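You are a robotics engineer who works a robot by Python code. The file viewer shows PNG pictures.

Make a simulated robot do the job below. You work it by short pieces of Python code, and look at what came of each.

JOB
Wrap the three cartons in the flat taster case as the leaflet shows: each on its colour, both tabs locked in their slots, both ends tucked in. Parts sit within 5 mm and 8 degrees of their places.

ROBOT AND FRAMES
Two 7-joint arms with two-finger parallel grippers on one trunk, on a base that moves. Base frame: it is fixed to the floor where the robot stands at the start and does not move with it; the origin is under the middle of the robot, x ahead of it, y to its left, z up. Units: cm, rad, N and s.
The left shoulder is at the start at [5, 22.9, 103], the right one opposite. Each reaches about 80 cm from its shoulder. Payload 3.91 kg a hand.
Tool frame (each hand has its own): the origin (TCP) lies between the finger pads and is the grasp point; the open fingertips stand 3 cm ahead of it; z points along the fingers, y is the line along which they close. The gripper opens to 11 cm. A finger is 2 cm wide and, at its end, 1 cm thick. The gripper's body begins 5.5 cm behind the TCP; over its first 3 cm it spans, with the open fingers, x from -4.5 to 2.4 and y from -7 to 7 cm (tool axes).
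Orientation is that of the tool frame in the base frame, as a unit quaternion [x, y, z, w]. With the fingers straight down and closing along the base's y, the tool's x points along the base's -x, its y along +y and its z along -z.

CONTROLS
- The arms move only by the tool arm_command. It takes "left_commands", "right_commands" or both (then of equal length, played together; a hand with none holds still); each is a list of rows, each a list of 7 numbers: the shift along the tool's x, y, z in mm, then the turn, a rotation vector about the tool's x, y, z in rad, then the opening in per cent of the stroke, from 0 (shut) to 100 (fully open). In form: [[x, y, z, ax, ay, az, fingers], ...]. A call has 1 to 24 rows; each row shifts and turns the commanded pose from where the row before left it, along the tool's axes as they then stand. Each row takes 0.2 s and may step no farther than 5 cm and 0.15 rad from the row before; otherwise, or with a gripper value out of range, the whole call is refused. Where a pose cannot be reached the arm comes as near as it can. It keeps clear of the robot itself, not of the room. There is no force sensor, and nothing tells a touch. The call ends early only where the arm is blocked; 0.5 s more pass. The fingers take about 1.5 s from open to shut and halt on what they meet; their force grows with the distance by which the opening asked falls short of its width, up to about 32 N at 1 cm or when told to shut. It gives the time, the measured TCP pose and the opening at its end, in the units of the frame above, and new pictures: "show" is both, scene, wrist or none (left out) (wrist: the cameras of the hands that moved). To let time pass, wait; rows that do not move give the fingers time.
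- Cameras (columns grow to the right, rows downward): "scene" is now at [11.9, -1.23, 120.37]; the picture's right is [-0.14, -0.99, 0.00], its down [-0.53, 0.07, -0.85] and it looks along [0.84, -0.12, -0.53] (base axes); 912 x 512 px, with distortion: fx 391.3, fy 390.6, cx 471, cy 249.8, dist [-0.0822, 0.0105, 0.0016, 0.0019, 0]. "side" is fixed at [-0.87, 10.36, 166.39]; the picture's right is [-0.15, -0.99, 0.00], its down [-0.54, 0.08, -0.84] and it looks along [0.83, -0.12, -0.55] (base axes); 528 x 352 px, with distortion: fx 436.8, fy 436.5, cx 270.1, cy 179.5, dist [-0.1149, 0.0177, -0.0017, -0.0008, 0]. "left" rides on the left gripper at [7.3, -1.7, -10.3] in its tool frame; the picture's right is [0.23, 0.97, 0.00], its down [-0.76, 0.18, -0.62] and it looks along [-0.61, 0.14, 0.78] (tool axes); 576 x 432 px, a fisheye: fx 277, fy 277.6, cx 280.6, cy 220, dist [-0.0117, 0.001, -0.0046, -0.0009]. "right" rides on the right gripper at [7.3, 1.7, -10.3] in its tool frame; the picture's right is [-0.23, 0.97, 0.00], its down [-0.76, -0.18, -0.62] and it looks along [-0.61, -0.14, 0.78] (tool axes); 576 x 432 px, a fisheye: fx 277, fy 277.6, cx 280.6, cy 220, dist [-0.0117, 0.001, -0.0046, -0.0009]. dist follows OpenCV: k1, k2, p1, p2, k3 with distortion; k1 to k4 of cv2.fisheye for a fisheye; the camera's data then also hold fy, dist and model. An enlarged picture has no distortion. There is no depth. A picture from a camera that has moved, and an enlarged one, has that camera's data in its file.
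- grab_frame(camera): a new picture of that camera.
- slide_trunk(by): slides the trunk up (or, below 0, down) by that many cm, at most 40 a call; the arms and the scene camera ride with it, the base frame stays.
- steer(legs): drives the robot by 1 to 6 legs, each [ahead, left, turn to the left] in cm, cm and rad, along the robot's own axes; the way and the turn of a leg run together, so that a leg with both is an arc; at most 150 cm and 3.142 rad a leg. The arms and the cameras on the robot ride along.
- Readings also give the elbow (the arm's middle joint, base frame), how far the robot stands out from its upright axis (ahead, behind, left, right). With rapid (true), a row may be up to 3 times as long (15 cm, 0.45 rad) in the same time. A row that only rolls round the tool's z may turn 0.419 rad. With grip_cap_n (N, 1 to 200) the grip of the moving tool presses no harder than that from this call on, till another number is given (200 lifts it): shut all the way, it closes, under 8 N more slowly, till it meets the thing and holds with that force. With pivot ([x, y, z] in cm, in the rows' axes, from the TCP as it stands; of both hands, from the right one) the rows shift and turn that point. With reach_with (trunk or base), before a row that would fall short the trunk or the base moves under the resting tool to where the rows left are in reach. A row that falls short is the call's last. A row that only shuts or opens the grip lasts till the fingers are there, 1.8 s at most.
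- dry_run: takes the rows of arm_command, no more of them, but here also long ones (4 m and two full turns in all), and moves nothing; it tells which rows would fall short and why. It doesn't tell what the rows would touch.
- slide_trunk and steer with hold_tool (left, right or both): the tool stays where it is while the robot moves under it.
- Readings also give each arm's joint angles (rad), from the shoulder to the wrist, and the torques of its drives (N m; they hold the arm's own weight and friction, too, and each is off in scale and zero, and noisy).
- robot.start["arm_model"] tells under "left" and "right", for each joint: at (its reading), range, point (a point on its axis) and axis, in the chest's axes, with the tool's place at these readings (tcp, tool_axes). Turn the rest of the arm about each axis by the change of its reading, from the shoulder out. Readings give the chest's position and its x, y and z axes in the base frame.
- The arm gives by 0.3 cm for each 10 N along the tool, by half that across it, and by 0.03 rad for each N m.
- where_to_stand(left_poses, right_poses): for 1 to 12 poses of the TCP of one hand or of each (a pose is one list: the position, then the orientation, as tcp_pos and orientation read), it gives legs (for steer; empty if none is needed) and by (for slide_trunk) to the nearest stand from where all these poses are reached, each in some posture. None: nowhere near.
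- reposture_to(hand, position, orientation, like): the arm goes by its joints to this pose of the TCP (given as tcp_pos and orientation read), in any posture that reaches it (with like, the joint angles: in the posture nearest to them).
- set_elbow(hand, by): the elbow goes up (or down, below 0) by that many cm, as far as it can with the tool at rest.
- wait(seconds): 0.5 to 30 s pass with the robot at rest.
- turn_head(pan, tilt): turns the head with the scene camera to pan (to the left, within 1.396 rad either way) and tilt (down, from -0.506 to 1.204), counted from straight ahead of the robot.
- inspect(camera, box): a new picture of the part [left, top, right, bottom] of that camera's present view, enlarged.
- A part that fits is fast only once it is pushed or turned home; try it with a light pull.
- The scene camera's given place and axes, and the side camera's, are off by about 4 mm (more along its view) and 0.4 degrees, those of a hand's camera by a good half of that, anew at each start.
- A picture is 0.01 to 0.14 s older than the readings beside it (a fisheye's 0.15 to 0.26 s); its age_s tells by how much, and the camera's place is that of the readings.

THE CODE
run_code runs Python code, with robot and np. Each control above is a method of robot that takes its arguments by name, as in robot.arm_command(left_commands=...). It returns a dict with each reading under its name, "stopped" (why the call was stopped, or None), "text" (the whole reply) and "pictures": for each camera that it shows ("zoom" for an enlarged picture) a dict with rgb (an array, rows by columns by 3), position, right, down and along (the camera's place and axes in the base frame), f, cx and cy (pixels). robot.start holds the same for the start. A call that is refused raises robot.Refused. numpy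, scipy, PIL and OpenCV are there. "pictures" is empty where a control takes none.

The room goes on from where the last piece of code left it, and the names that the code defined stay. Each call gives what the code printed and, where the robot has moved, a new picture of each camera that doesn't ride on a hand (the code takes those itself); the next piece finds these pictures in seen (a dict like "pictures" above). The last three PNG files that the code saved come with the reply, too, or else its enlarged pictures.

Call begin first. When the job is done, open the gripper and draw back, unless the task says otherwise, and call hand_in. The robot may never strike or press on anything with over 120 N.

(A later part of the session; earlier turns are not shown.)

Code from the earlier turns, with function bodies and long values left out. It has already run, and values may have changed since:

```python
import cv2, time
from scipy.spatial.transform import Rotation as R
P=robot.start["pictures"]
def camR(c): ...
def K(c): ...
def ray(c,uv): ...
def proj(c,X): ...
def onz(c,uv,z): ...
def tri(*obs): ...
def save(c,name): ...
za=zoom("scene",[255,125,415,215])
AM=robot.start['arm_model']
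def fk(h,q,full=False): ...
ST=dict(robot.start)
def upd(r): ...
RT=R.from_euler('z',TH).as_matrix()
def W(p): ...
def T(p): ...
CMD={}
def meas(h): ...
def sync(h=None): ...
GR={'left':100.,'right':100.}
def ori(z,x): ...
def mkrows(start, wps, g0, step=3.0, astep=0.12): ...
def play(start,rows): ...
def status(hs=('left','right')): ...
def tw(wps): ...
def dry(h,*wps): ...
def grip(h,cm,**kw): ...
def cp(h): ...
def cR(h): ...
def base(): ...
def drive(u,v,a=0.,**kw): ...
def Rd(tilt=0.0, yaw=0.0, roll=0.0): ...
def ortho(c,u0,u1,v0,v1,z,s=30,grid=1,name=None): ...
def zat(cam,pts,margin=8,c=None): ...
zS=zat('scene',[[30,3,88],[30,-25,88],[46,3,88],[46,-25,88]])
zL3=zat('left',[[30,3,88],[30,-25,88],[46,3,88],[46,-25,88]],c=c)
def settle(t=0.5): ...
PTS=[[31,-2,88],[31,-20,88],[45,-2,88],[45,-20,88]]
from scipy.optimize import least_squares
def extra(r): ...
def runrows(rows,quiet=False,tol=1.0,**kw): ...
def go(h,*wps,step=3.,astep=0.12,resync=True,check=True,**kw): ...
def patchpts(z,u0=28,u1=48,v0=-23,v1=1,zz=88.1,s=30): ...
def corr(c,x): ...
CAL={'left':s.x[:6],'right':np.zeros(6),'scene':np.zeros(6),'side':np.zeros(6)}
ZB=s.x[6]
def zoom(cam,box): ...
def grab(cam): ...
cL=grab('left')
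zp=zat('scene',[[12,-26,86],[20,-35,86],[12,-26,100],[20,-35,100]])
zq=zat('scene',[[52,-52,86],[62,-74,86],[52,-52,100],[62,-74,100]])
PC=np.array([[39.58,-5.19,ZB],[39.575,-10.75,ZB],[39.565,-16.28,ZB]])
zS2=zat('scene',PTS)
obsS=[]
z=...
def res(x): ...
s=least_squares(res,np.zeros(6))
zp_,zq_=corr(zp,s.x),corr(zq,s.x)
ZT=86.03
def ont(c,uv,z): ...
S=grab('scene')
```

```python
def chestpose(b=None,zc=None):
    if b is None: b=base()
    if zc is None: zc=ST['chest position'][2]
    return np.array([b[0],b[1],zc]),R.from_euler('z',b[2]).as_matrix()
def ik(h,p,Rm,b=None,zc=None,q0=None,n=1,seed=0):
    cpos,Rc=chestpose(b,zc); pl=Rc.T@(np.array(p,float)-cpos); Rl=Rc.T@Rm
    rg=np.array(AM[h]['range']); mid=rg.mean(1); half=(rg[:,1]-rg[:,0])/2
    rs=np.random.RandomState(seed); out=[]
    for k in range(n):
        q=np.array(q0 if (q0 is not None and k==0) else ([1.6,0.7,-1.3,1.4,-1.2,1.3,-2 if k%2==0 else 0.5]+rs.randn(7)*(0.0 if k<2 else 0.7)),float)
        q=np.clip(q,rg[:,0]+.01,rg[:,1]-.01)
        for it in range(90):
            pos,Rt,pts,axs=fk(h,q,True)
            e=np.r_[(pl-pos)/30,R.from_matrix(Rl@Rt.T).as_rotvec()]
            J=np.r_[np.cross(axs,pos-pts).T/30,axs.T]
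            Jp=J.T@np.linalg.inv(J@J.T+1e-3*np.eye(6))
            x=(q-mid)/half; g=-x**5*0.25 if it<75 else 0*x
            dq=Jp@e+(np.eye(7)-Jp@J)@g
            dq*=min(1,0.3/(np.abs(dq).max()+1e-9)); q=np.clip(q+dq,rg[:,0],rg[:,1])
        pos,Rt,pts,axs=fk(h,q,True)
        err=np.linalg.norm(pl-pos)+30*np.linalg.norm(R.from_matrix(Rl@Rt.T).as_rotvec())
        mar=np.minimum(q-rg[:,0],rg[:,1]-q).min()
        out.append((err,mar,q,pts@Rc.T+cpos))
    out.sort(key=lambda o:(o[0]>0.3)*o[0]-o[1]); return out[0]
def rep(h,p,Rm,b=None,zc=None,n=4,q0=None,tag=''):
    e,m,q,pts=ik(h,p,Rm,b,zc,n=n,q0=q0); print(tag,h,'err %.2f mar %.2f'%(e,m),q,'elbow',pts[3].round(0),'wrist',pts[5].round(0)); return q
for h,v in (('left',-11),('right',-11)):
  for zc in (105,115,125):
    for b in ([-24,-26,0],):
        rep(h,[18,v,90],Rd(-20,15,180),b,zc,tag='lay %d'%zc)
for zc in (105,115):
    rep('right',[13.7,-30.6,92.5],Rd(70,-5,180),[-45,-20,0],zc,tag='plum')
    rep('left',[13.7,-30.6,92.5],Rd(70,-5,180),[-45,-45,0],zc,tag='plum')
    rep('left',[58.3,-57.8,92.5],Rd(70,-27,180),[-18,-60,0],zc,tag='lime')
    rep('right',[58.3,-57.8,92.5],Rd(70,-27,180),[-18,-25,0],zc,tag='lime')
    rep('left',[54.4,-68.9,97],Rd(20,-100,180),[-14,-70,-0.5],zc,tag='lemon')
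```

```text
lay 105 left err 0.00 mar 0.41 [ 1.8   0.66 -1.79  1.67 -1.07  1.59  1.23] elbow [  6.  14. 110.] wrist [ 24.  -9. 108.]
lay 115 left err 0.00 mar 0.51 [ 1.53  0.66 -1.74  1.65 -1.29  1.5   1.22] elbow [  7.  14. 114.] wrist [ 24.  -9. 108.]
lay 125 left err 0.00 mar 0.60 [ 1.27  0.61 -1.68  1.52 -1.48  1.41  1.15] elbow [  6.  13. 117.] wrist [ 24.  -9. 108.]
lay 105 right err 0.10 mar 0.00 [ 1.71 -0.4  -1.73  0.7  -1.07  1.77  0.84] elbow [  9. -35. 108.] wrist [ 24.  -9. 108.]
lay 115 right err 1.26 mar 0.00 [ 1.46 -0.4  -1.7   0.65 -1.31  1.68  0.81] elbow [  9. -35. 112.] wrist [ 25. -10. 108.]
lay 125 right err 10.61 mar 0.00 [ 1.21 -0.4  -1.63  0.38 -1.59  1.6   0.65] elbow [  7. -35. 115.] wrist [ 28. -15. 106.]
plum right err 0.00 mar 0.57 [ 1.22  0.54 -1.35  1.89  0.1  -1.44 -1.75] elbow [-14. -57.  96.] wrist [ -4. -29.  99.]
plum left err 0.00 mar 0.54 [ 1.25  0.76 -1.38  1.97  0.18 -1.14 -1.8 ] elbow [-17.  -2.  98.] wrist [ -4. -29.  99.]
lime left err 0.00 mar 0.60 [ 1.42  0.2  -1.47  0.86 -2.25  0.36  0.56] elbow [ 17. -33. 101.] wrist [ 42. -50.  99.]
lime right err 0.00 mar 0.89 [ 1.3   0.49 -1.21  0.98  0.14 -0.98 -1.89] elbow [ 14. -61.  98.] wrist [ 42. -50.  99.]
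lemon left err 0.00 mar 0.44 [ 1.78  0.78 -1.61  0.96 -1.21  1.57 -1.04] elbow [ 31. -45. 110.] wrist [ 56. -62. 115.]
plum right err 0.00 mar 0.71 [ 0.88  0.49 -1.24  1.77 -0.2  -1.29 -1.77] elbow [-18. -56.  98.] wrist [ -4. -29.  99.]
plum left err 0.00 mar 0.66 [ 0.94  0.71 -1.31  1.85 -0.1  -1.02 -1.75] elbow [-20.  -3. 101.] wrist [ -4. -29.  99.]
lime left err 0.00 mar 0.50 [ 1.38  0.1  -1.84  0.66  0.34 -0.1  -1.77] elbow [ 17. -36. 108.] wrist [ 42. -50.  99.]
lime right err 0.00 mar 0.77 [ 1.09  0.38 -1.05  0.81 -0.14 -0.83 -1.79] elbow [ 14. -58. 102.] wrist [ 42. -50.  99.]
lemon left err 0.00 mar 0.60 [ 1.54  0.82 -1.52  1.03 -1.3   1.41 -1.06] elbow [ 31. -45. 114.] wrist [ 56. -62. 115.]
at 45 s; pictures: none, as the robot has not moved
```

```python
upd(robot.turn_head(pan=0.3,tilt=0.7))
go('left',([36,-10.75,100],Rd(0,0),82),([36,-10.75,90.6],None),step=2)
settle(); sync('left'); status(['left'])
go('left',([36,-10.75,90.2],Rd(0,0)),resync=False)
for zz in (89.8,89.5,89.3,89.1):
    go('left',([36,-10.75,zz],Rd(0,0)),resync=False,check=False); print(ST['left_joint torques'])
```

```text
NOTE ["left joints allow a turn about the tool's z of: [0.349, -5.411]"]
left T [ 35.95 -10.32  90.53] z [ 0. -0. -1.] x [-1.  0. -0.] gap 9.05 err [-0.05  0.43 -0.07] 0.004 q [ 1.47  0.37 -1.56  1.01 -1.63  1.49 -2.5 ]
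left T [ 35.96 -10.32  90.57] z [ 0. -0. -1.] x [-1.  0. -0.] gap 9.05 err [0. 0. 0.] 0.0 q [ 1.47  0.37 -1.56  1.01 -1.63  1.49 -2.5 ]
NOTE ["left joints allow a turn about the tool's z of: [0.349, -5.411]"]
left T [ 36.06 -10.83  90.1 ] z [-0.  0. -1.] x [-1.  0.  0.] gap 9.05 err [ 0.06 -0.08 -0.1 ] 0.006 q [ 1.47  0.35 -1.57  0.99 -1.64  1.49 -2.5 ]
NOTE ["left joints allow a turn about the tool's z of: [0.349, -5.411]"]
left T [ 36.04 -10.87  89.81] z [-0.  0. -1.] x [-1.  0.  0.] gap 9.05 err [ 0.04 -0.12  0.01] 0.006 q [ 1.46  0.35 -1.57  0.98 -1.64  1.49 -2.5 ]
[17.05, 1.03, 5.37, 0.66, 0.03, -0.1, -0.05]
NOTE ["left joints allow a turn about the tool's z of: [0.349, -5.411]"]
left T [ 36.19 -10.89  89.58] z [-0.  0. -1.] x [-1.  0.  0.] gap 9.05 err [ 0.19 -0.14  0.08] 0.006 q [ 1.46  0.34 -1.57  0.98 -1.64  1.48 -2.5 ]
[17.09, 1.06, 5.39, 0.57, 0.06, -0.06, -0.06]
NOTE ["left joints allow a turn about the tool's z of: [0.349, -5.411]"]
left T [ 36.04 -11.06  89.38] z [-0.  0. -1.] x [-1.  0.  0.] gap 9.04 err [ 0.04 -0.31  0.08] 0.004 q [ 1.45  0.34 -1.57  0.98 -1.64  1.48 -2.5 ]
[16.02, 1.51, 5.16, 0.52, 0.01, -0.25, -0.08]
NOTE ["left joints allow a turn about the tool's z of: [0.349, -5.411]"]
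left T [ 36.04 -11.06  89.37] z [ 0.  0. -1.] x [-1.  0.  0.] gap 9.03 err [ 0.04 -0.31  0.27] 0.002 q [ 1.45  0.34 -1.57  0.97 -1.64  1.48 -2.51]
[14.09, 0.81, 4.19, 0.28, -0.06, -0.29, -0.05]
at 54 s; pictures: scene, side
```

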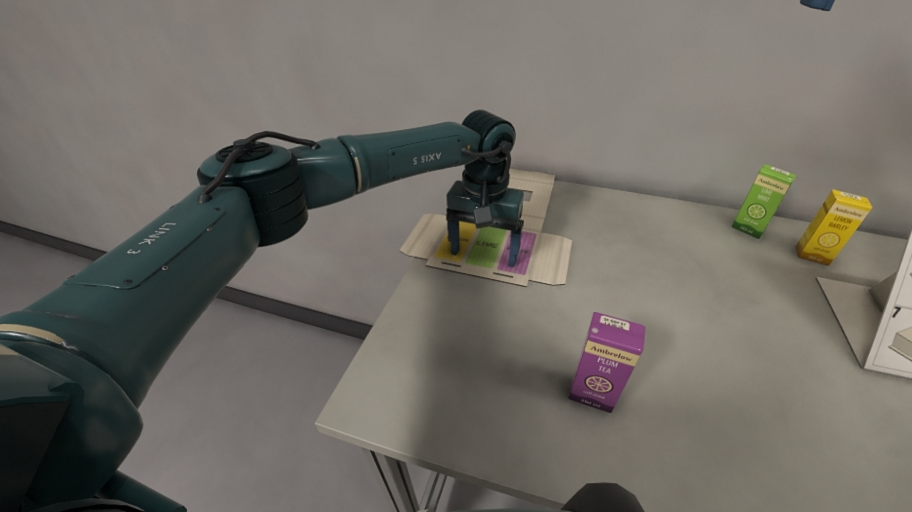

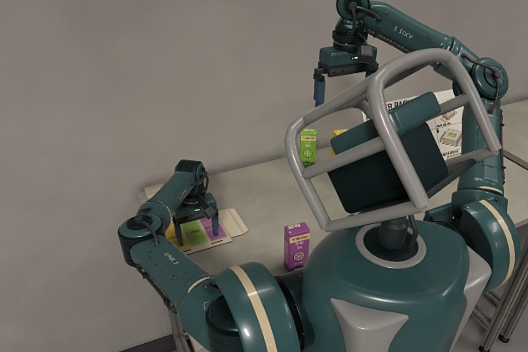

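```python
_extra=extra
def extra(r): return [l for l in _extra(r) if 'joints allow a turn' not in l]
runrows({'left':[[0,0,0,0,0,0,GR['left']]]*2}); print(ST['left_joint torques'],ST['robot x, y, heading'],ST['chest position'])
go('left',([31,-10.9,89.1],Rd(0,4)),resync=False,step=0.8); print(ST['left_joint torques'],ST['robot x, y, heading'],ST['chest position'])
settle()
z=zat('scene',[[24,4,86],[24,-26,86],[64,4,86],[64,-26,86]]); ortho(z,22,68,-30,8,ZB,s=16,name='a',grid=2);
```

```text
left T [ 36.04 -11.06  89.36] z [ 0.  0. -1.] x [-1.  0.  0.] gap 9.03 err [ 0.04 -0.31  0.26] 0.002 q [ 1.45  0.34 -1.57  0.97 -1.64  1.48 -2.51]
[14.55, 1.08, 4.15, 0.75, 0.04, -0.23, -0.04] [40.49, -14.3, 0.284] [40.53, -14.34, 114.86]
left T [ 31.09 -11.1   89.35] z [ 0.01 -0.   -1.  ] x [-1.   -0.07 -0.01] gap 9.04 err [ 0.09 -0.2   0.25] 0.006 q [ 1.44  0.49 -1.58  1.31 -1.67  1.47 -2.24]
[11.68, 1.59, 3.85, 1.64, 0.51, 0.25, 0.0] [40.49, -14.3, 0.284] [40.55, -14.34, 114.86]
at 56 s; pictures: scene, side, a.png
```

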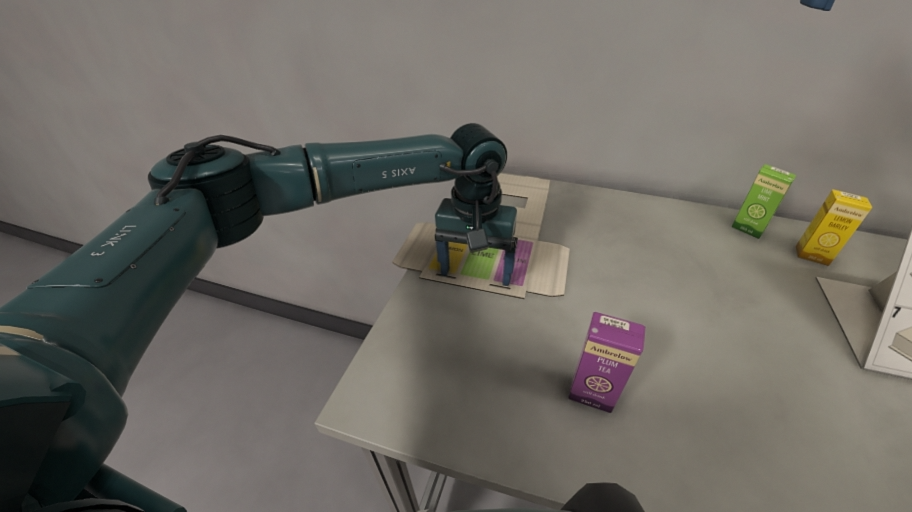

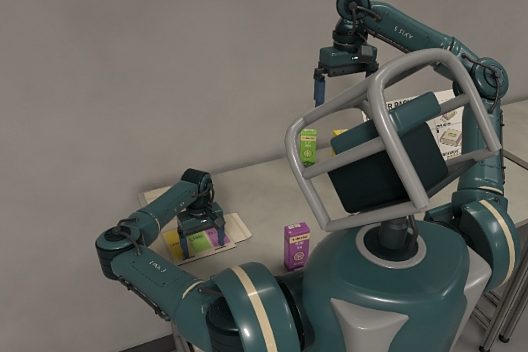

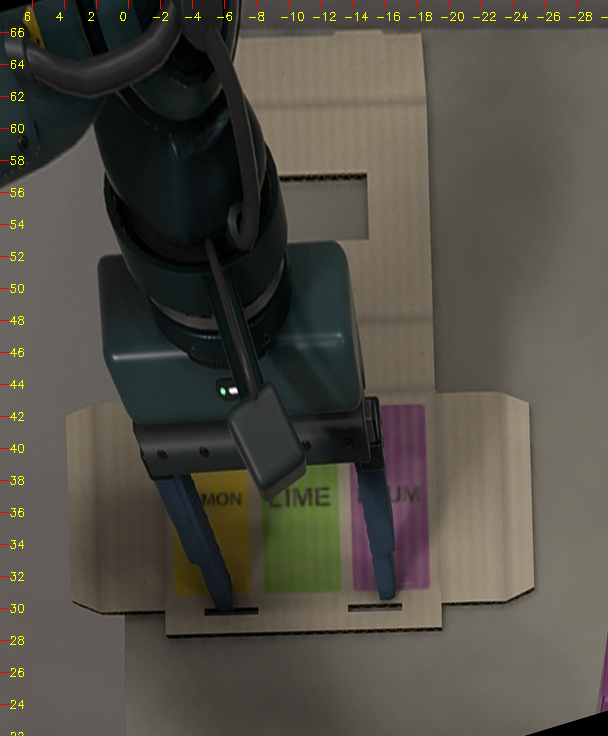

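```python
def casepose(z,u0,u1,v0,v1,zz=None):
    pp=patchpts(z,u0,u1,v0,v1,zz or ZB); d=pp[0,:2]-pp[2,:2]
    return pp[:,0].mean(),pp[:,1].mean(),np.degrees(np.arctan2(-d[0],d[1])),pp[:,3]
go('left',([31,-10.9,91.5],Rd(0,2)),([38,-10.9,91.5],Rd(0,2)),resync=False); settle()
z=zat('left',[[28,-1,86],[28,-21,86],[44,-1,86],[44,-21,86]]); ortho(z,26,48,-26,5,ZB,s=20,name='a',grid=2)
go('left',([38,-10.9,89.15],Rd(0,2)),step=0.6,resync=False); print(ST['left_joint torques'])
go('left',([34,-10.9,89.15],Rd(0,2)),step=0.17,resync=False); print(ST['left_joint torques']); settle()
z=zat('left',[[24,-1,86],[24,-21,86],[44,-1,86],[44,-21,86]]); ortho(z,26,48,-26,5,ZB,s=20,name='b',grid=2);
```

```text
left T [ 38.04 -11.1   91.47] z [-0.  0. -1.] x [-1.   -0.03  0.  ] gap 9.06 err [ 0.04 -0.2  -0.03] 0.005 q [ 1.49  0.26 -1.55  0.81 -1.62  1.51 -2.56]
left T [ 38.24 -11.05  89.34] z [ 0.  0. -1.] x [-1.   -0.03  0.  ] gap 9.06 err [ 0.24 -0.15  0.19] 0.0 q [ 1.45  0.26 -1.56  0.79 -1.64  1.48 -2.57]
[15.45, 1.43, 3.9, 1.04, 0.12, -0.19, -0.05]
left T [ 34.18 -11.1   89.33] z [ 0. -0. -1.] x [-1.   -0.03 -0.  ] gap 9.07 err [ 0.18 -0.2   0.18] 0.005 q [ 1.45  0.41 -1.57  1.12 -1.65  1.48 -2.39]
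[11.84, 1.29, 3.48, 1.68, 0.57, 0.27, -0.03]
at 65 s; pictures: scene, side, a.png, b.png
```

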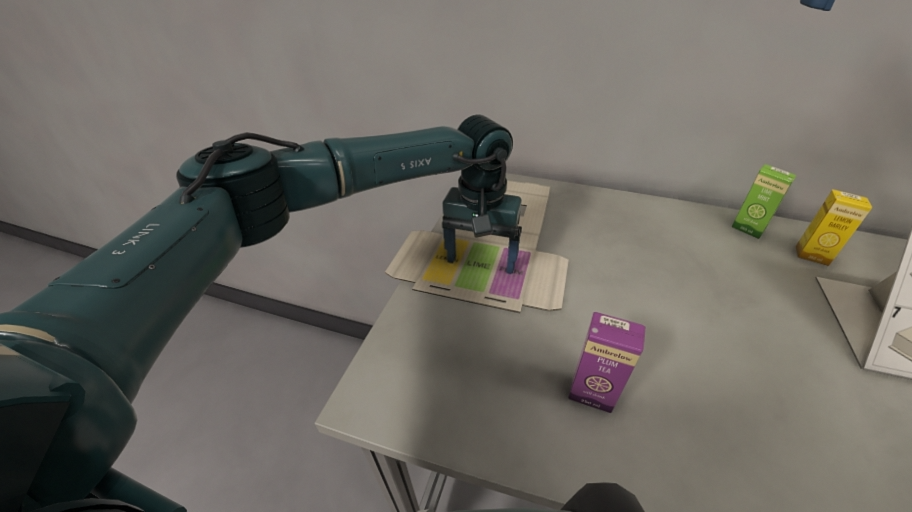

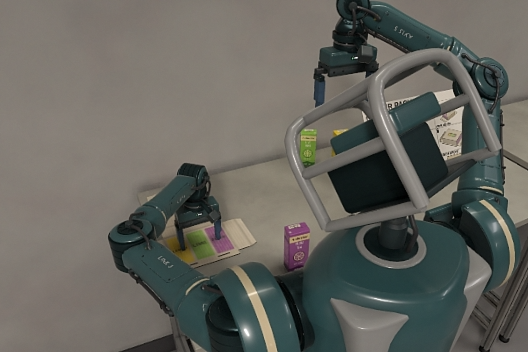

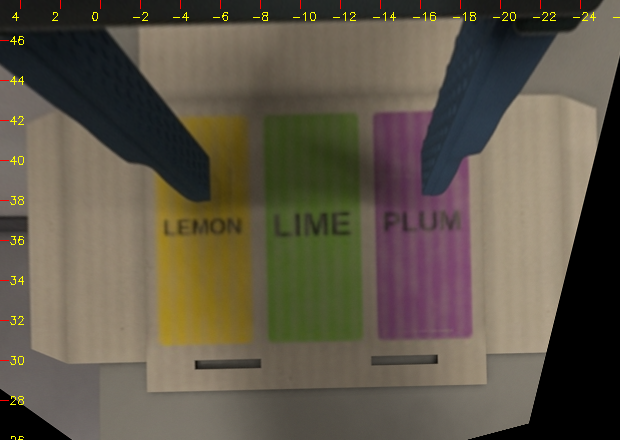

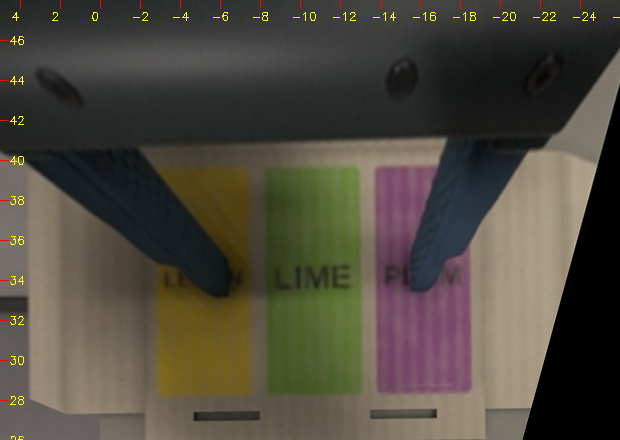

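```python
def lookcase(h,uc,vc,name=None,s=16):
    z=zat(h,[[uc-10,vc+11,86],[uc-10,vc-11,86],[uc+10,vc+11,86],[uc+10,vc-11,86]])
    if name: ortho(z,uc-12,uc+32,vc-18,vc+20,ZB,s=s,name=name,grid=2)
    return casepose(z,uc-12,uc+12,vc-14,vc+14)
go('left',([34,-10.9,91],Rd(0,0)),([38,-10.9,91],Rd(0,0)),resync=False)
go('left',([38,-10.9,89.2],Rd(0,0)),step=0.6,resync=False)
go('left',([28,-10.2,89.2],Rd(0,14)),step=0.25,resync=False); print(ST['left_joint torques'])
go('left',([28,-10.2,92],None),([24,-10.5,102],Rd(0,8)),resync=False); settle()
print(lookcase('left',27,-10.5,'a'))
```

```text
left T [ 38.   -11.1   90.95] z [-0.  0. -1.] x [-1. -0.  0.] gap 9.07 err [ 0.   -0.2  -0.05] 0.003 q [ 1.48  0.27 -1.56  0.83 -1.63  1.5  -2.58]
left T [ 37.94 -11.01  89.22] z [ 0.  0. -1.] x [-1. -0.  0.] gap 9.07 err [-0.06 -0.11  0.02] 0.004 q [ 1.45  0.26 -1.56  0.81 -1.64  1.48 -2.59]
left T [ 28.14 -10.37  89.41] z [ 0. -0. -1.] x [-0.97 -0.24 -0.  ] gap 9.07 err [ 0.14 -0.17  0.21] 0.003 q [ 1.44  0.58 -1.58  1.48 -1.68  1.48 -1.99]
[12.62, 1.1, 5.21, 1.55, 0.26, 0.07, 0.06]
left T [ 24.08 -10.87 101.84] z [-0.  0. -1.] x [-0.99 -0.14  0.  ] gap 9.07 err [ 0.08 -0.37 -0.16] 0.005 q [ 1.62  0.65 -1.46  1.68 -1.51  1.71 -1.96]
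(np.float64(26.859902084498128), np.float64(-10.529658731674976), np.float64(3.5136494293904694), array([51.61, 53.06, 48.14]))
at 78 s; pictures: scene, side, a.png
```

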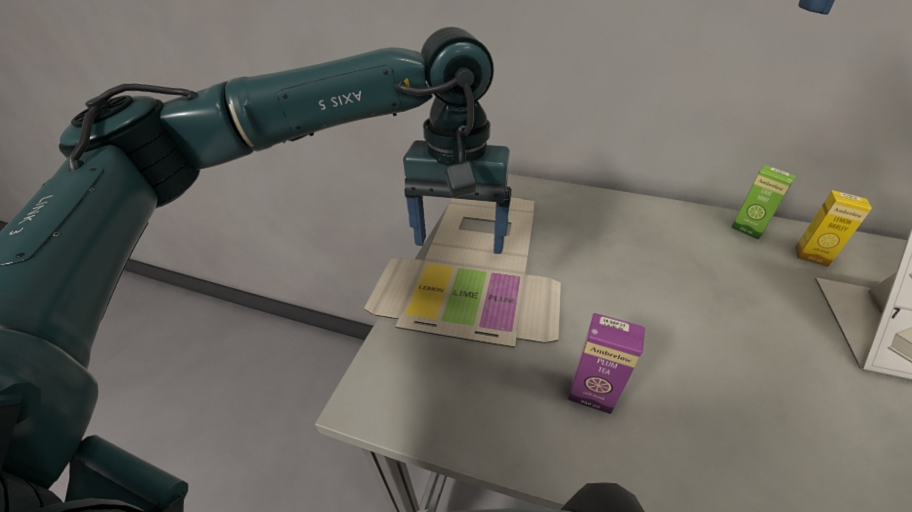

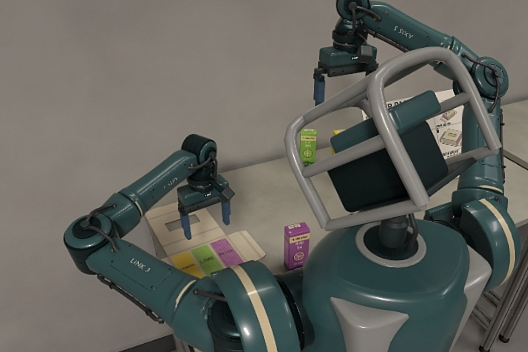

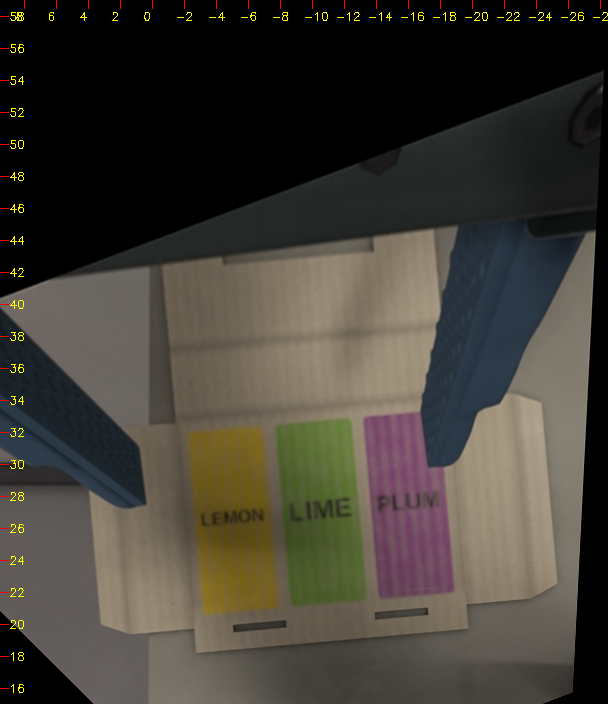

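```python
def L2T(c,p):
    p=np.array(p,float); a=np.radians(c[2]); M=np.array([[np.cos(a),-np.sin(a)],[np.sin(a),np.cos(a)]])
    q=p.copy(); q[...,:2]=p[...,:2]@M.T+np.array(c[:2]); return q
def T2L(c,p):
    p=np.array(p,float); a=np.radians(c[2]); M=np.array([[np.cos(a),-np.sin(a)],[np.sin(a),np.cos(a)]])
    q=p.copy(); q[...,:2]=(p[...,:2]-np.array(c[:2]))@M; return q
def orthoL(c,C,x0,x1,y0,y1,z,s=30,grid=2,name=None,lines=()):
    us=x1-(np.arange(int((x1-x0)*s))+.5)/s; vs=y1-(np.arange(int((y1-y0)*s))+.5)/s
    U,V=np.meshgrid(us,vs,indexing='ij'); X=W(L2T(C,np.c_[U.ravel(),V.ravel(),np.full(U.size,z)]))
    uv=proj(c,X).reshape(*U.shape,2).astype(np.float32)
    im=cv2.remap(np.ascontiguousarray(c['rgb']),uv[...,0],uv[...,1],cv2.INTER_CUBIC); raw=im.copy()
    for pl in lines:
        pl=np.array(pl,float); q=np.c_[(y1-pl[:,1])*s-.5,(x1-pl[:,0])*s-.5]
        cv2.polylines(im,[np.round(q*16).astype(np.int32)],False,(0,255,255),1,cv2.LINE_AA,4)
    for u in np.arange(np.ceil(x0/grid)*grid,x1,grid):
        y=int(round((x1-u)*s-.5)); cv2.line(im,(0,y),(8,y),(255,0,0),1); cv2.putText(im,'%g'%u,(9,y+4),0,.38,(255,255,0),1)
    for v in np.arange(np.ceil(y0/grid)*grid,y1,grid):
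        x=int(round((y1-v)*s-.5)); cv2.line(im,(x,0),(x,8),(255,0,0),1); cv2.putText(im,'%g'%v,(x-9,20),0,.38,(255,255,0),1)
    if name: save(im,name)
    return raw
def rect(x0,x1,y0,y1): return [(x0,y0),(x0,y1),(x1,y1),(x1,y0),(x0,y0)]
OUT=[[(-6.63,8.58),(-8.14,8.58),(-8.14,-8.58),(-6.63,-8.58)],rect(-7.07,-6.62,2.8,6.13),rect(-7.07,-6.62,-6.13,-2.8),rect(16.1,20.2,-4.75,4.75),
     [(6.35,8.58),(6.35,12.63),(5.7,14.4),(-5.85,14.4),(-6.63,12.63),(-6.63,8.58)],[(6.35,-8.58),(6.35,-12.63),(5.7,-14.4),(-5.85,-14.4),(-6.63,-12.63),(-6.63,-8.58)],[(6.5,8.58),(28.8,8.58),(28.8,-8.58),(6.5,-8.58)]]
go('left',([30,-9.5,110],Rd(12,4)),resync=False); settle()
C=lookcase('left',27,-10.5); print(C)
z=zat('left',L2T(C,[[-8,10,86],[-8,-10,86],[24,10,86],[24,-10,86]]))
orthoL(z,C,-10,30,-16,16,ZB,s=20,name='a',lines=OUT);
```

```text
left T [ 30.    -9.73 109.92] z [ 0.21  0.02 -0.98] x [-0.98 -0.07 -0.21] gap 9.07 err [ 0.   -0.23 -0.08] 0.003 q [ 1.77  0.59 -1.44  1.51 -1.6   1.71 -2.16]
(np.float64(27.00913880847968), np.float64(-10.456414556296663), np.float64(5.06812810108489), array([52.72, 54.31, 53.11]))
at 79 s; pictures: scene, side, a.png
```

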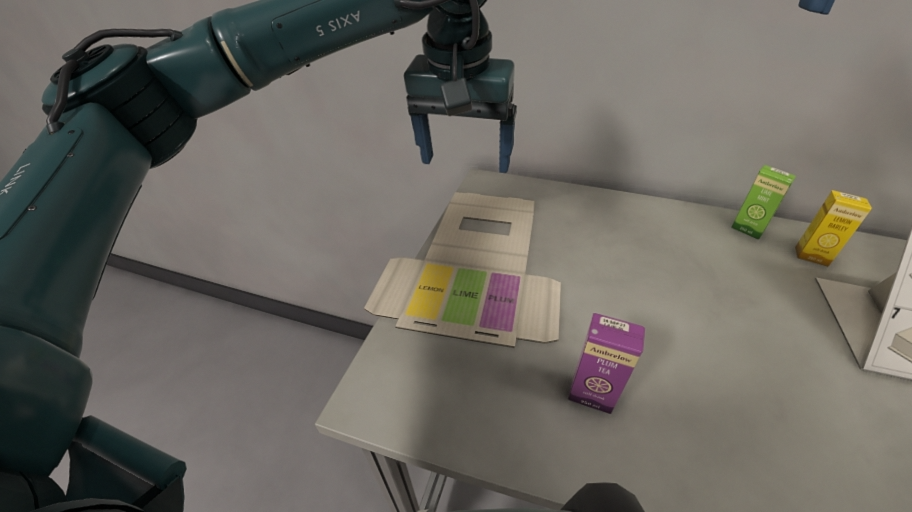

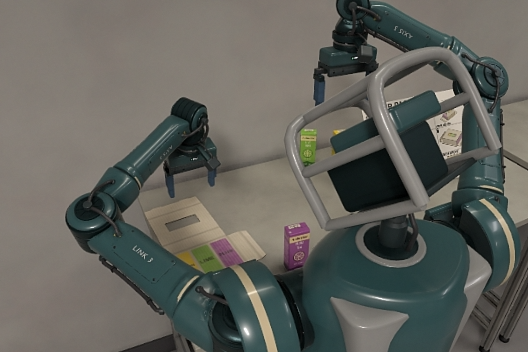

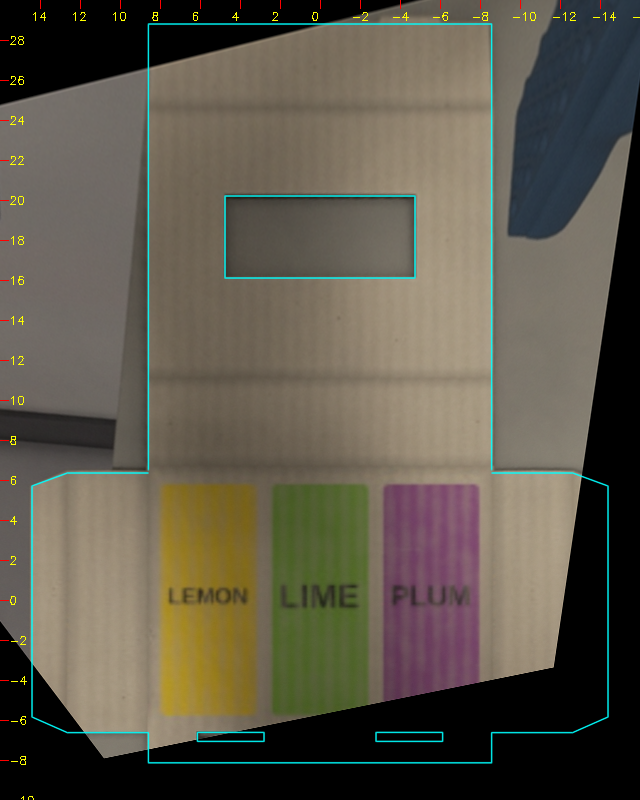

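```python
CMD['left']=(CMD['left'][0]+RT@np.array([0,-0.22,0]),CMD['left'][1])
g=6.8/11*100
go('left',(L2T(C,[17.3,0,94]),Rd(18,C[2]),g),(L2T(C,[17.3,0,90.2]),None),step=2,resync=False); settle()
z=zat('left',L2T(C,[[14,7,86],[14,-7,86],[22,7,86],[22,-7,86]])); save(z,'a')
go('left',(L2T(C,[17.3,0,89.15]),None),step=0.4,resync=False); print(ST['left_joint torques']); settle()
z=zat('left',L2T(C,[[14,7,86],[14,-7,86],[22,7,86],[22,-7,86]])); save(z,'b')
```

```text
left T [44.3  -8.83 90.07] z [ 0.3   0.03 -0.95] x [-0.95 -0.08 -0.31] gap 6.85 err [ 0.06  0.1  -0.13] 0.006 q [ 1.45  0.28 -1.56  0.78 -1.82  1.21 -2.52]
left T [44.28 -8.76 89.19] z [ 0.31  0.03 -0.95] x [-0.95 -0.08 -0.31] gap 6.83 err [0.04 0.16 0.04] 0.005 q [ 1.43  0.28 -1.56  0.77 -1.83  1.2  -2.52]
[16.09, 1.65, 4.18, 1.04, -0.05, -0.4, 0.0]
at 84 s; pictures: scene, side, a.png, b.png
```

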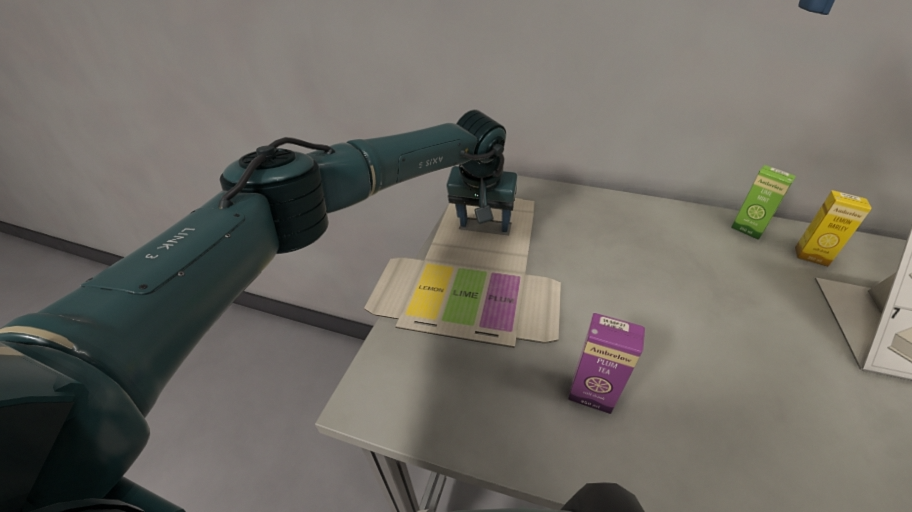

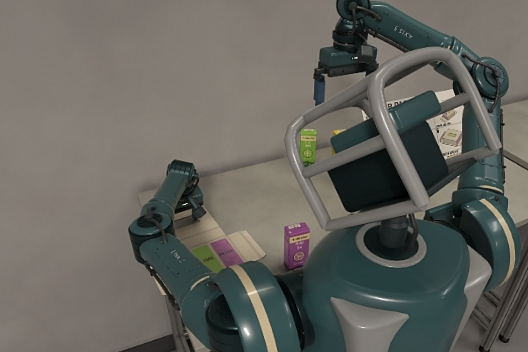

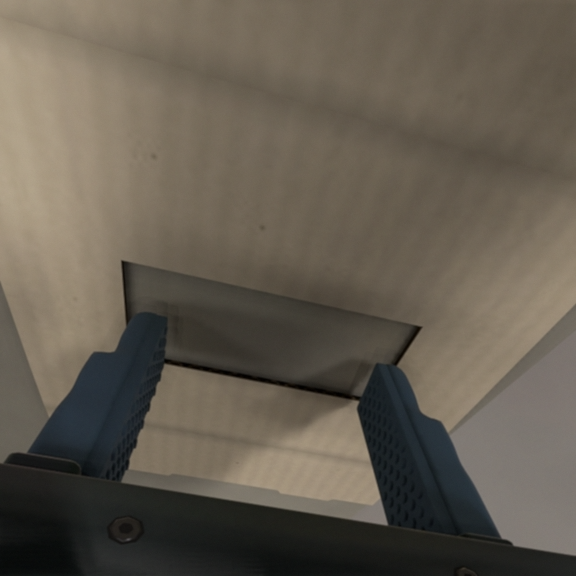

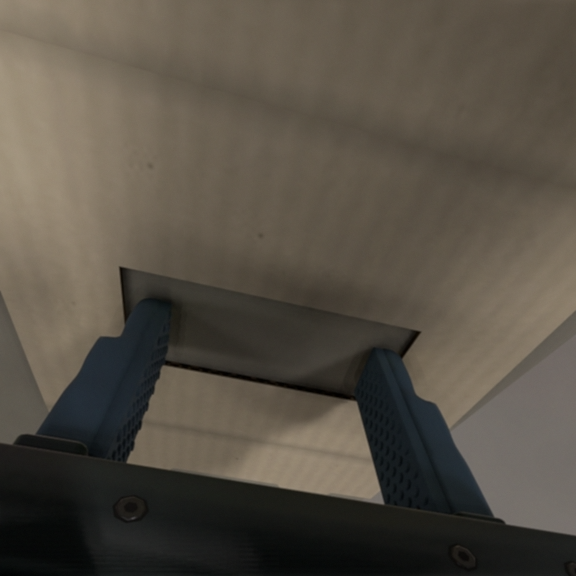

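```python
Ct=(21.,-11.,18.)
wps=[(L2T(C,[16.1,0,89.15]),None)]
for k in np.linspace(0,1,5)[1:]:
    Ck=np.array(C[:3])*(1-k)+np.array(Ct)*k
    wps.append((L2T(Ck,[16.1,0.2,89.15]),Rd(18,Ck[2])))
go('left',*wps,step=0.35,resync=False); print(ST['left_joint torques']); settle()
z=zat('left',L2T(Ct,[[14,7,86],[14,-7,86],[22,7,86],[22,-7,86]])); save(z,'b')
```

```text
left T [36.35 -5.84 89.2 ] z [ 0.3   0.1  -0.95] x [-0.9  -0.29 -0.32] gap 6.85 err [ 0.1  -0.01  0.05] 0.007 q [ 1.44  0.58 -1.61  1.35 -1.95  1.3  -1.98]
[13.05, 1.99, 4.86, 1.74, 0.39, 0.33, -0.09]
at 91 s; pictures: scene, side, b.png
```

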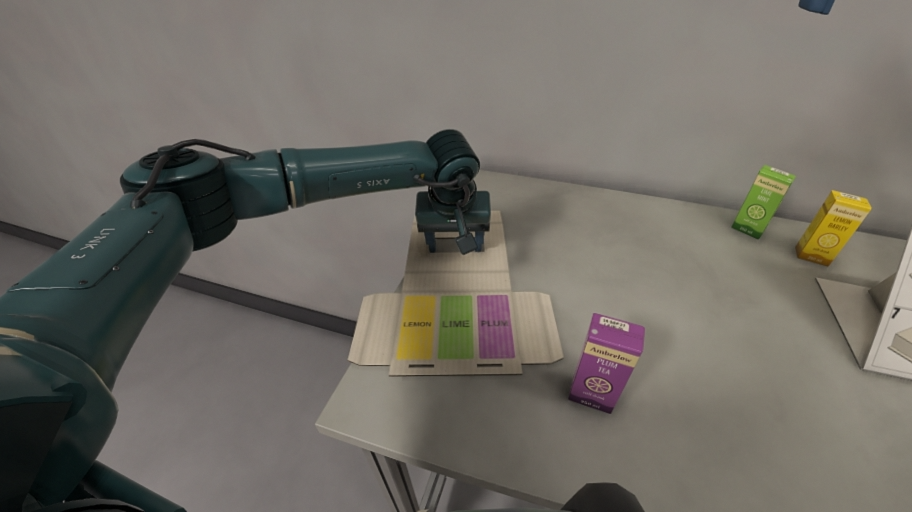

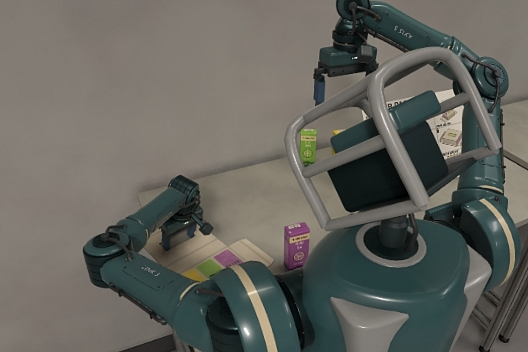

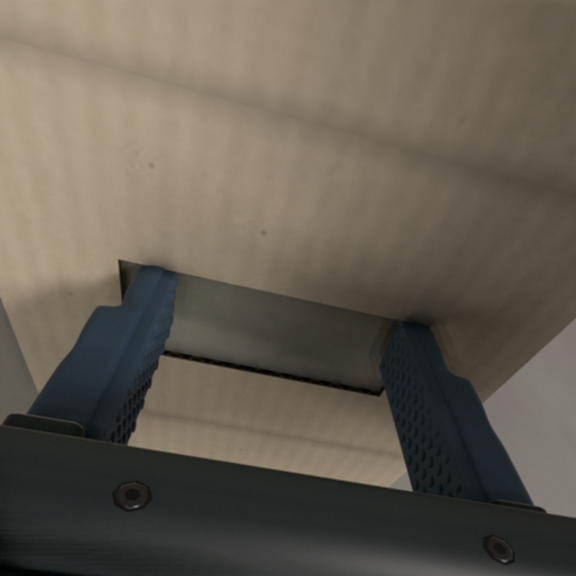

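```python
go('left',(L2T(Ct,[16.6,0,89.2]),None),(L2T(Ct,[16.6,0,93]),None),resync=False,step=1)
Cs=[]
for p,Rm in [([20,-11,106],Rd(5,18)),([16,-12,101],Rd(5,18))]:
    go('left',(p,Rm,100),resync=False); settle(); Cs.append(lookcase('left',21,-11)[:3]); print(Cs[-1])
C=tuple(np.mean(Cs,0))
z=zat('left',L2T(C,[[-8,10,86],[-8,-10,86],[14,10,86],[14,-10,86]]))
orthoL(z,C,-10,20,-16,16,ZB,s=20,name='a',lines=OUT);
go('left',([10,12,112],Rd(10,18)),resync=False)
VR=[]
for p,Rm in [([17,-22,112],Rd(20,35)),([20,-18,108],Rd(10,20)),([12,-20,110],Rd(20,15)),([22,-24,107],Rd(25,50))]:
    try: go('right',(p,Rm)); settle()
    except RuntimeError as e: print(str(e)[:300]); continue
    z=zat('right',L2T(C,[[-8,10,86],[-8,-10,86],[8,10,86],[8,-10,86]])); VR.append(z); print(casepose(z,9,33,-25,3))
```

```text
left T [36.66 -5.8  92.82] z [ 0.3   0.1  -0.95] x [-0.91 -0.29 -0.31] gap 6.84 err [-0.13  0.07 -0.18] 0.006 q [ 1.5   0.58 -1.59  1.35 -1.91  1.36 -2.01]
left T [ 19.93 -10.84 106.15] z [ 0.09  0.03 -1.  ] x [-0.95 -0.3  -0.09] gap 11.02 err [-0.07  0.16  0.15] 0.009 q [ 1.7   0.7  -1.41  1.88 -1.49  1.77 -1.65]
(np.float64(20.902027257088736), np.float64(-11.183621112695121), np.float64(17.53656670636109))
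left T [ 16.08 -11.74 100.88] z [ 0.08  0.03 -1.  ] x [-0.95 -0.3  -0.09] gap 11.02 err [ 0.08  0.26 -0.12] 0.006 q [ 1.61  0.74 -1.47  2.06 -1.57  1.68 -1.51]
(np.float64(20.902446729201063), np.float64(-11.170387661268906), np.float64(17.592394065218876))
left T [ 10.21  12.14 112.25] z [ 0.16  0.06 -0.98] x [-0.94 -0.3  -0.17] gap 11.02 err [0.21 0.14 0.25] 0.003 q [ 1.76  1.47 -1.2   2.12 -1.4   1.94 -2.16]
right T [ 16.84 -21.91 112.09] z [ 0.28  0.19 -0.94] x [-0.77 -0.54 -0.34] gap 10.98 err [-0.16  0.09  0.09] 0.006 q [ 2.16  0.26 -1.72  1.8  -1.29  1.24 -2.23]
(np.float64(20.879178208665266), np.float64(-11.318003451781626), np.float64(18.288308829053058), array([51.12, 53.68, 52.29]))
right T [ 19.96 -18.06 107.98] z [ 0.16  0.06 -0.98] x [-0.92 -0.34 -0.17] gap 10.98 err [-0.04 -0.06 -0.02] 0.001 q [ 2.08  0.02 -1.8   1.47 -1.19  1.33 -2.11]
(np.float64(20.82526770373013), np.float64(-11.178069107330701), np.float64(18.309500372834748), array([51.21, 53.49, 52.04]))
right T [ 11.86 -19.8  110.14] z [ 0.33  0.09 -0.94] x [-0.91 -0.24 -0.34] gap 10.98 err [-0.14  0.2   0.14] 0.003 q [ 2.28  0.12 -1.77  1.89 -1.28  1.23 -1.68]
(np.float64(20.71667125802468), np.float64(-11.306055097203293), np.float64(18.31669615637449), array([50.95, 53.32, 51.89]))
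right T [ 22.35 -24.15 106.9 ] z [ 0.27  0.32 -0.91] x [-0.59 -0.69 -0.42] gap 10.98 err [ 0.35 -0.15 -0.1 ] 0.005 q [ 2.    0.38 -1.8   1.78 -1.41  1.05 -2.62]
(np.float64(20.831683681631816), np.float64(-11.446233554254741), np.float64(18.300701189343293), array([50.02, 52.92, 51.62]))
at 108 s; pictures: scene, side, a.png
```

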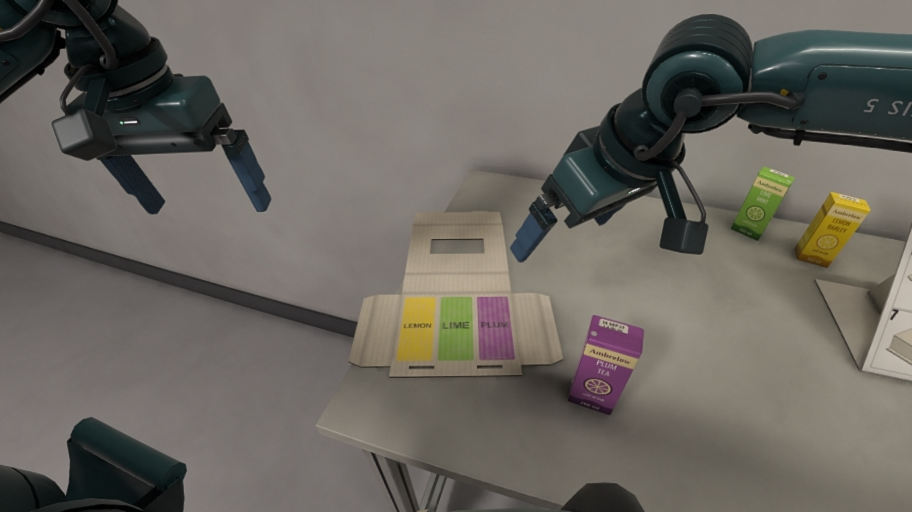

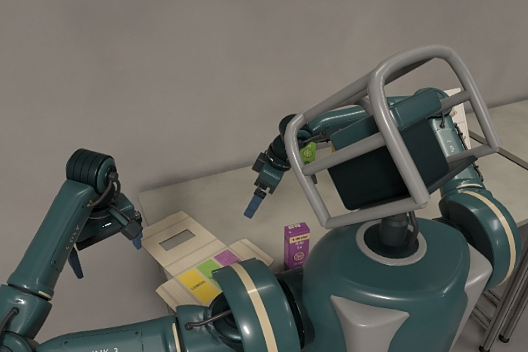

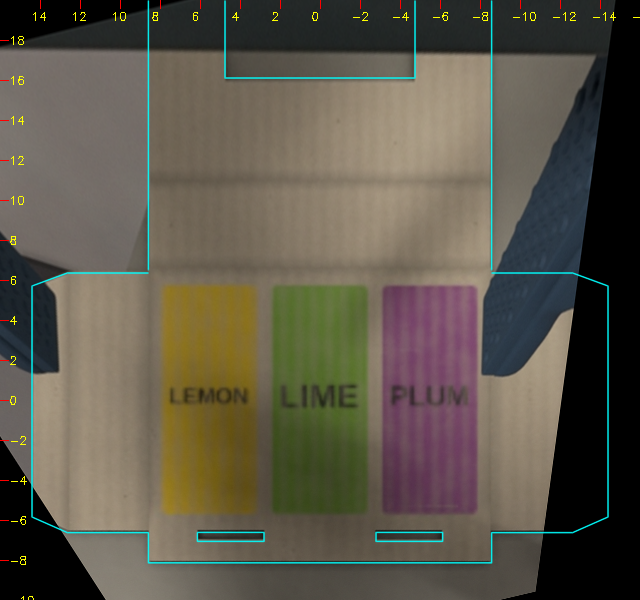

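```python
zS3=zat('scene',L2T(C,[[-8,10,86],[-8,-10,86],[8,10,86],[8,-10,86]])); print('scene',casepose(zS3,9,33,-25,3))
C=(20.9,-11.18,17.8)
PCn=L2T(C,[[0,5.545,ZB],[0,0,ZB],[0,-5.545,ZB]])
obsR=[]
for z in VR:
    pp=patchpts(z,9,33,-25,3,ZB)
    for j in range(3): obsR.append((z,j,proj(z,W(pp[j,:3]))))
def res(x):
    out=[]
    for z,j,uv in obsR: out+=list((T(onz(corr(z,x),uv,ZB))-PCn[j])[:2]/0.06)
    return np.r_[out,x[:3]/0.2,x[3:6]/0.004]
s=least_squares(res,np.zeros(6)); print(s.x.round(4).tolist(),(s.fun*.06).round(2)); CAL['right']=s.x
go('right',([8,-48,122],Rd(10,0)))
b=[-44,-42,0]
q=rep('left',[13.4,-30.6,92.9],Rd(75,-5.3,180),b,115,n=6)
q=rep('left',[5,-29.8,96],Rd(75,-5.3,180),b,115,n=1,q0=q)
for t in (75,55,35,15,-15): q=rep('left',[15,-15,105],Rd(t,10,180),[-30,-26,0],115,n=1,q0=q)
q=rep('left',[22,-16,90.5],Rd(-15,18,180),[-24,-26,0],115,n=1,q0=q)
```

```text
scene (np.float64(20.918045541300764), np.float64(-11.185047156494171), np.float64(17.90677243486266), array([52.94, 54.85, 53.65]))
[-0.057, 0.1392, -0.083, 0.0001, -0.0002, 0.0067] [ 0.05  0.03  0.07  0.    0.08 -0.    0.02  0.1   0.04  0.09  0.05  0.1  -0.05 -0.03 -0.04 -0.04 -0.03 -0.03 -0.03 -0.08 -0.01 -0.07 -0.01 -0.05 -0.02  0.04
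 -0.02  0.   -0.    0.1 ]
right T [  7.61 -48.04 122.1 ] z [ 0.18  0.01 -0.98] x [-0.98 -0.01 -0.18] gap 10.98 err [-0.39 -0.04  0.1 ] 0.011 q [ 2.59  0.98 -1.78  2.08 -0.93  1.77 -2.04]
 left err 0.00 mar 0.64 [ 0.96  0.65 -1.4   1.87 -0.25 -1.1  -1.64] elbow [-18.  -2. 101.] wrist [ -5. -29.  98.]
 left err 0.00 mar 0.29 [ 0.81  0.76 -1.28  2.22 -0.29 -1.3  -1.76] elbow [-21.   1.  99.] wrist [-13. -28. 101.]
 left err 0.00 mar 0.16 [ 0.58  0.29 -0.89  2.35 -0.51 -1.78 -2.29] elbow [-7.  4. 90.] wrist [ -3. -18. 110.]
 left err 0.00 mar 0.22 [ 1.9   0.55 -1.85  2.3   0.81 -1.65 -1.19] elbow [  1.  11. 123.] wrist [ -0. -18. 116.]
 left err 0.00 mar 0.37 [ 1.94  0.59 -1.77  2.14  1.23 -1.51 -1.41] elbow [  0.  13. 124.] wrist [  4. -17. 121.]
 left err 0.00 mar 0.49 [ 1.91  0.59 -1.7   1.92  1.6  -1.51 -1.65] elbow [  0.  13. 124.] wrist [ 10. -16. 123.]
 left err 0.00 mar 0.29 [ 1.81  0.51 -1.65  1.52  2.02 -1.71 -1.93] elbow [  2.  10. 121.] wrist [ 20. -14. 123.]
 left err 0.00 mar 0.47 [ 1.47  0.49 -1.61  1.49  1.74 -1.54 -1.83] elbow [  9.  10. 112.] wrist [ 27. -14. 109.]
at 110 s; pictures: scene, side, 206_zoom.png
```

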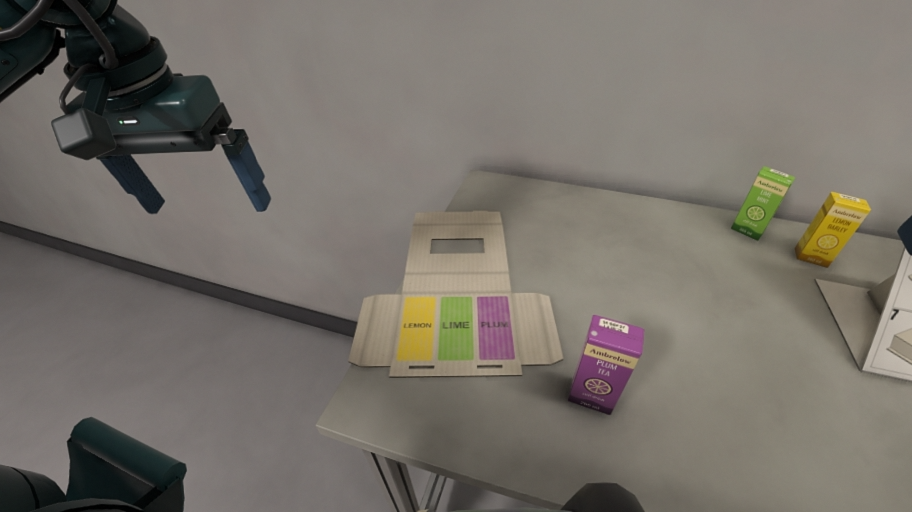

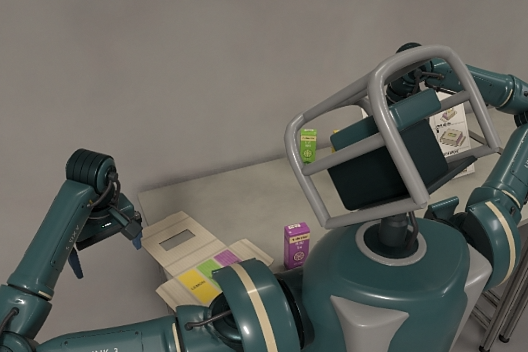

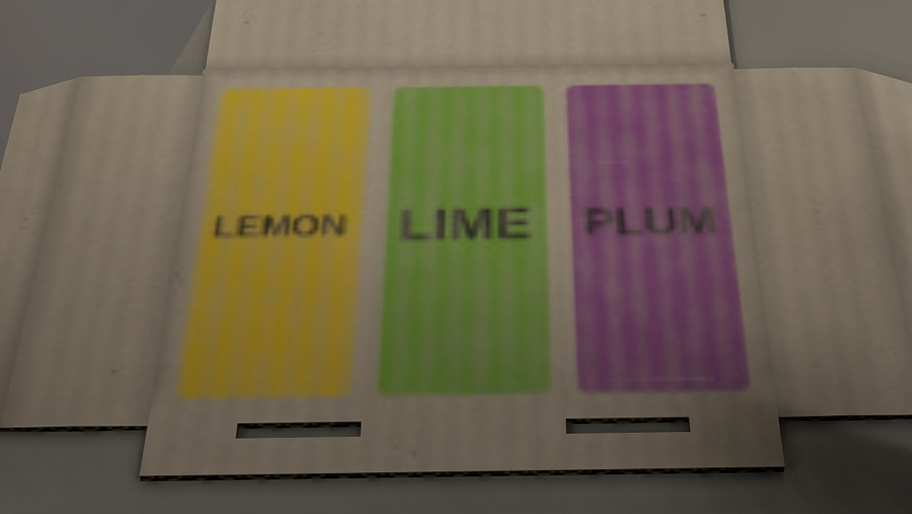

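```python
def repost(h,p,Rm,like=None):
    kw={} if like is None else {'like':[float(a) for a in like]}
    r=upd(robot.reposture_to(hand=h,position=[float(a) for a in W(p)],orientation=[float(a) for a in R.from_matrix(RT@Rm).as_quat()],**kw))
    ex=extra(r)
    if ex: print(ex)
    sync(h); status([h])
drive(-60,-42)
q=rep('left',[-10,-29.5,104],Rd(70,-5.3,180),n=1,q0=[0.96,.65,-1.4,1.87,-.25,-1.1,-1.64])
repost('left',[-10,-29.5,104],Rd(70,-5.3,180),q)
upd(robot.turn_head(pan=0.15,tilt=0.6))
```

```text
base [-60.12 -43.26   0.01] chest [-59.98 -42.72 115.29]
 left err 0.00 mar 0.23 [ 1.26  0.83 -1.42  2.28  0.16 -1.37 -1.73] elbow [-34.   1. 109.] wrist [-28. -28. 110.]
left T [ -9.98 -29.45 104.05] z [ 0.94 -0.09 -0.34] x [ 0.34 -0.03  0.94] gap 11.02 err [0. 0. 0.] 0.0 q [ 1.26  0.81 -1.42  2.28  0.15 -1.38 -1.72]
at 120 s; pictures: scene, side
```

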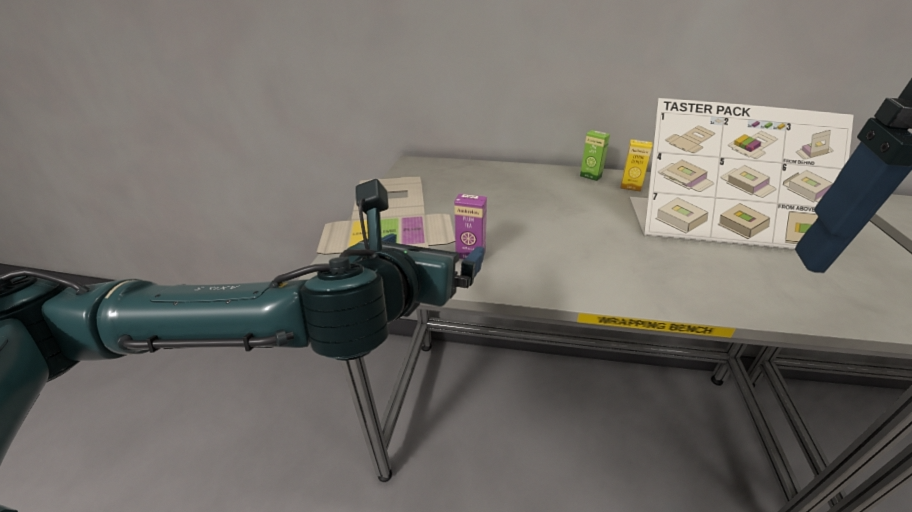

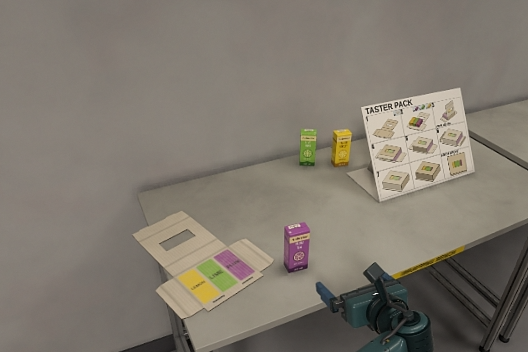

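```python
S=grab('scene'); print('leg',ont(S,(385,479),0), 'edge',ont(S,[(470,308),(700,325)],ZT))
drive(-48,-43); settle()
go('left',([4,-29.7,95.5],Rd(75,-5.3,180),82)); settle()
def boxpts(c,Rm,d=(3.5,5.4,12.8)):
    return np.array([np.array(c)+Rm@(np.array([a,b,e])*np.array(d)/2) for a in(-1,1) for b in(-1,1) for e in(-1,1)])
def drawbox(c,pts,col=(0,255,255),im=None):
    im=np.ascontiguousarray(c['rgb']).copy() if im is None else im
    for i in range(8):
        for j in range(i):
            if bin(i^j).count('1')==1:
                uv=proj(c,W(np.linspace(pts[i],pts[j],8))); cv2.polylines(im,[np.round(uv*16).astype(np.int32)],False,col,1,cv2.LINE_AA,4)
    return im
def Rz(a): return R.from_euler('z',a,degrees=True).as_matrix()
bp=boxpts([15.45,-30.8,ZT+6.4],Rz(-5.3))
z=zat('left',bp,margin=20); save(drawbox(z,bp),'a'); save(z,'b')
```

```text
leg [ 5.72 -3.96  0.  ] edge [[  0.04 -33.24  86.03]
 [  1.84 -71.52  86.03]]
base [-47.88 -42.39   0.  ] chest [-47.85 -42.42 115.29]
left T [  3.95 -29.71  95.47] z [ 0.96 -0.09 -0.26] x [ 0.26 -0.02  0.97] gap 9.01 err [-0.05 -0.01 -0.03] 0.005 q [ 1.06  0.77 -1.53  2.12 -0.24 -1.26 -1.57]
at 124 s; pictures: scene, side, a.png, b.png
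```

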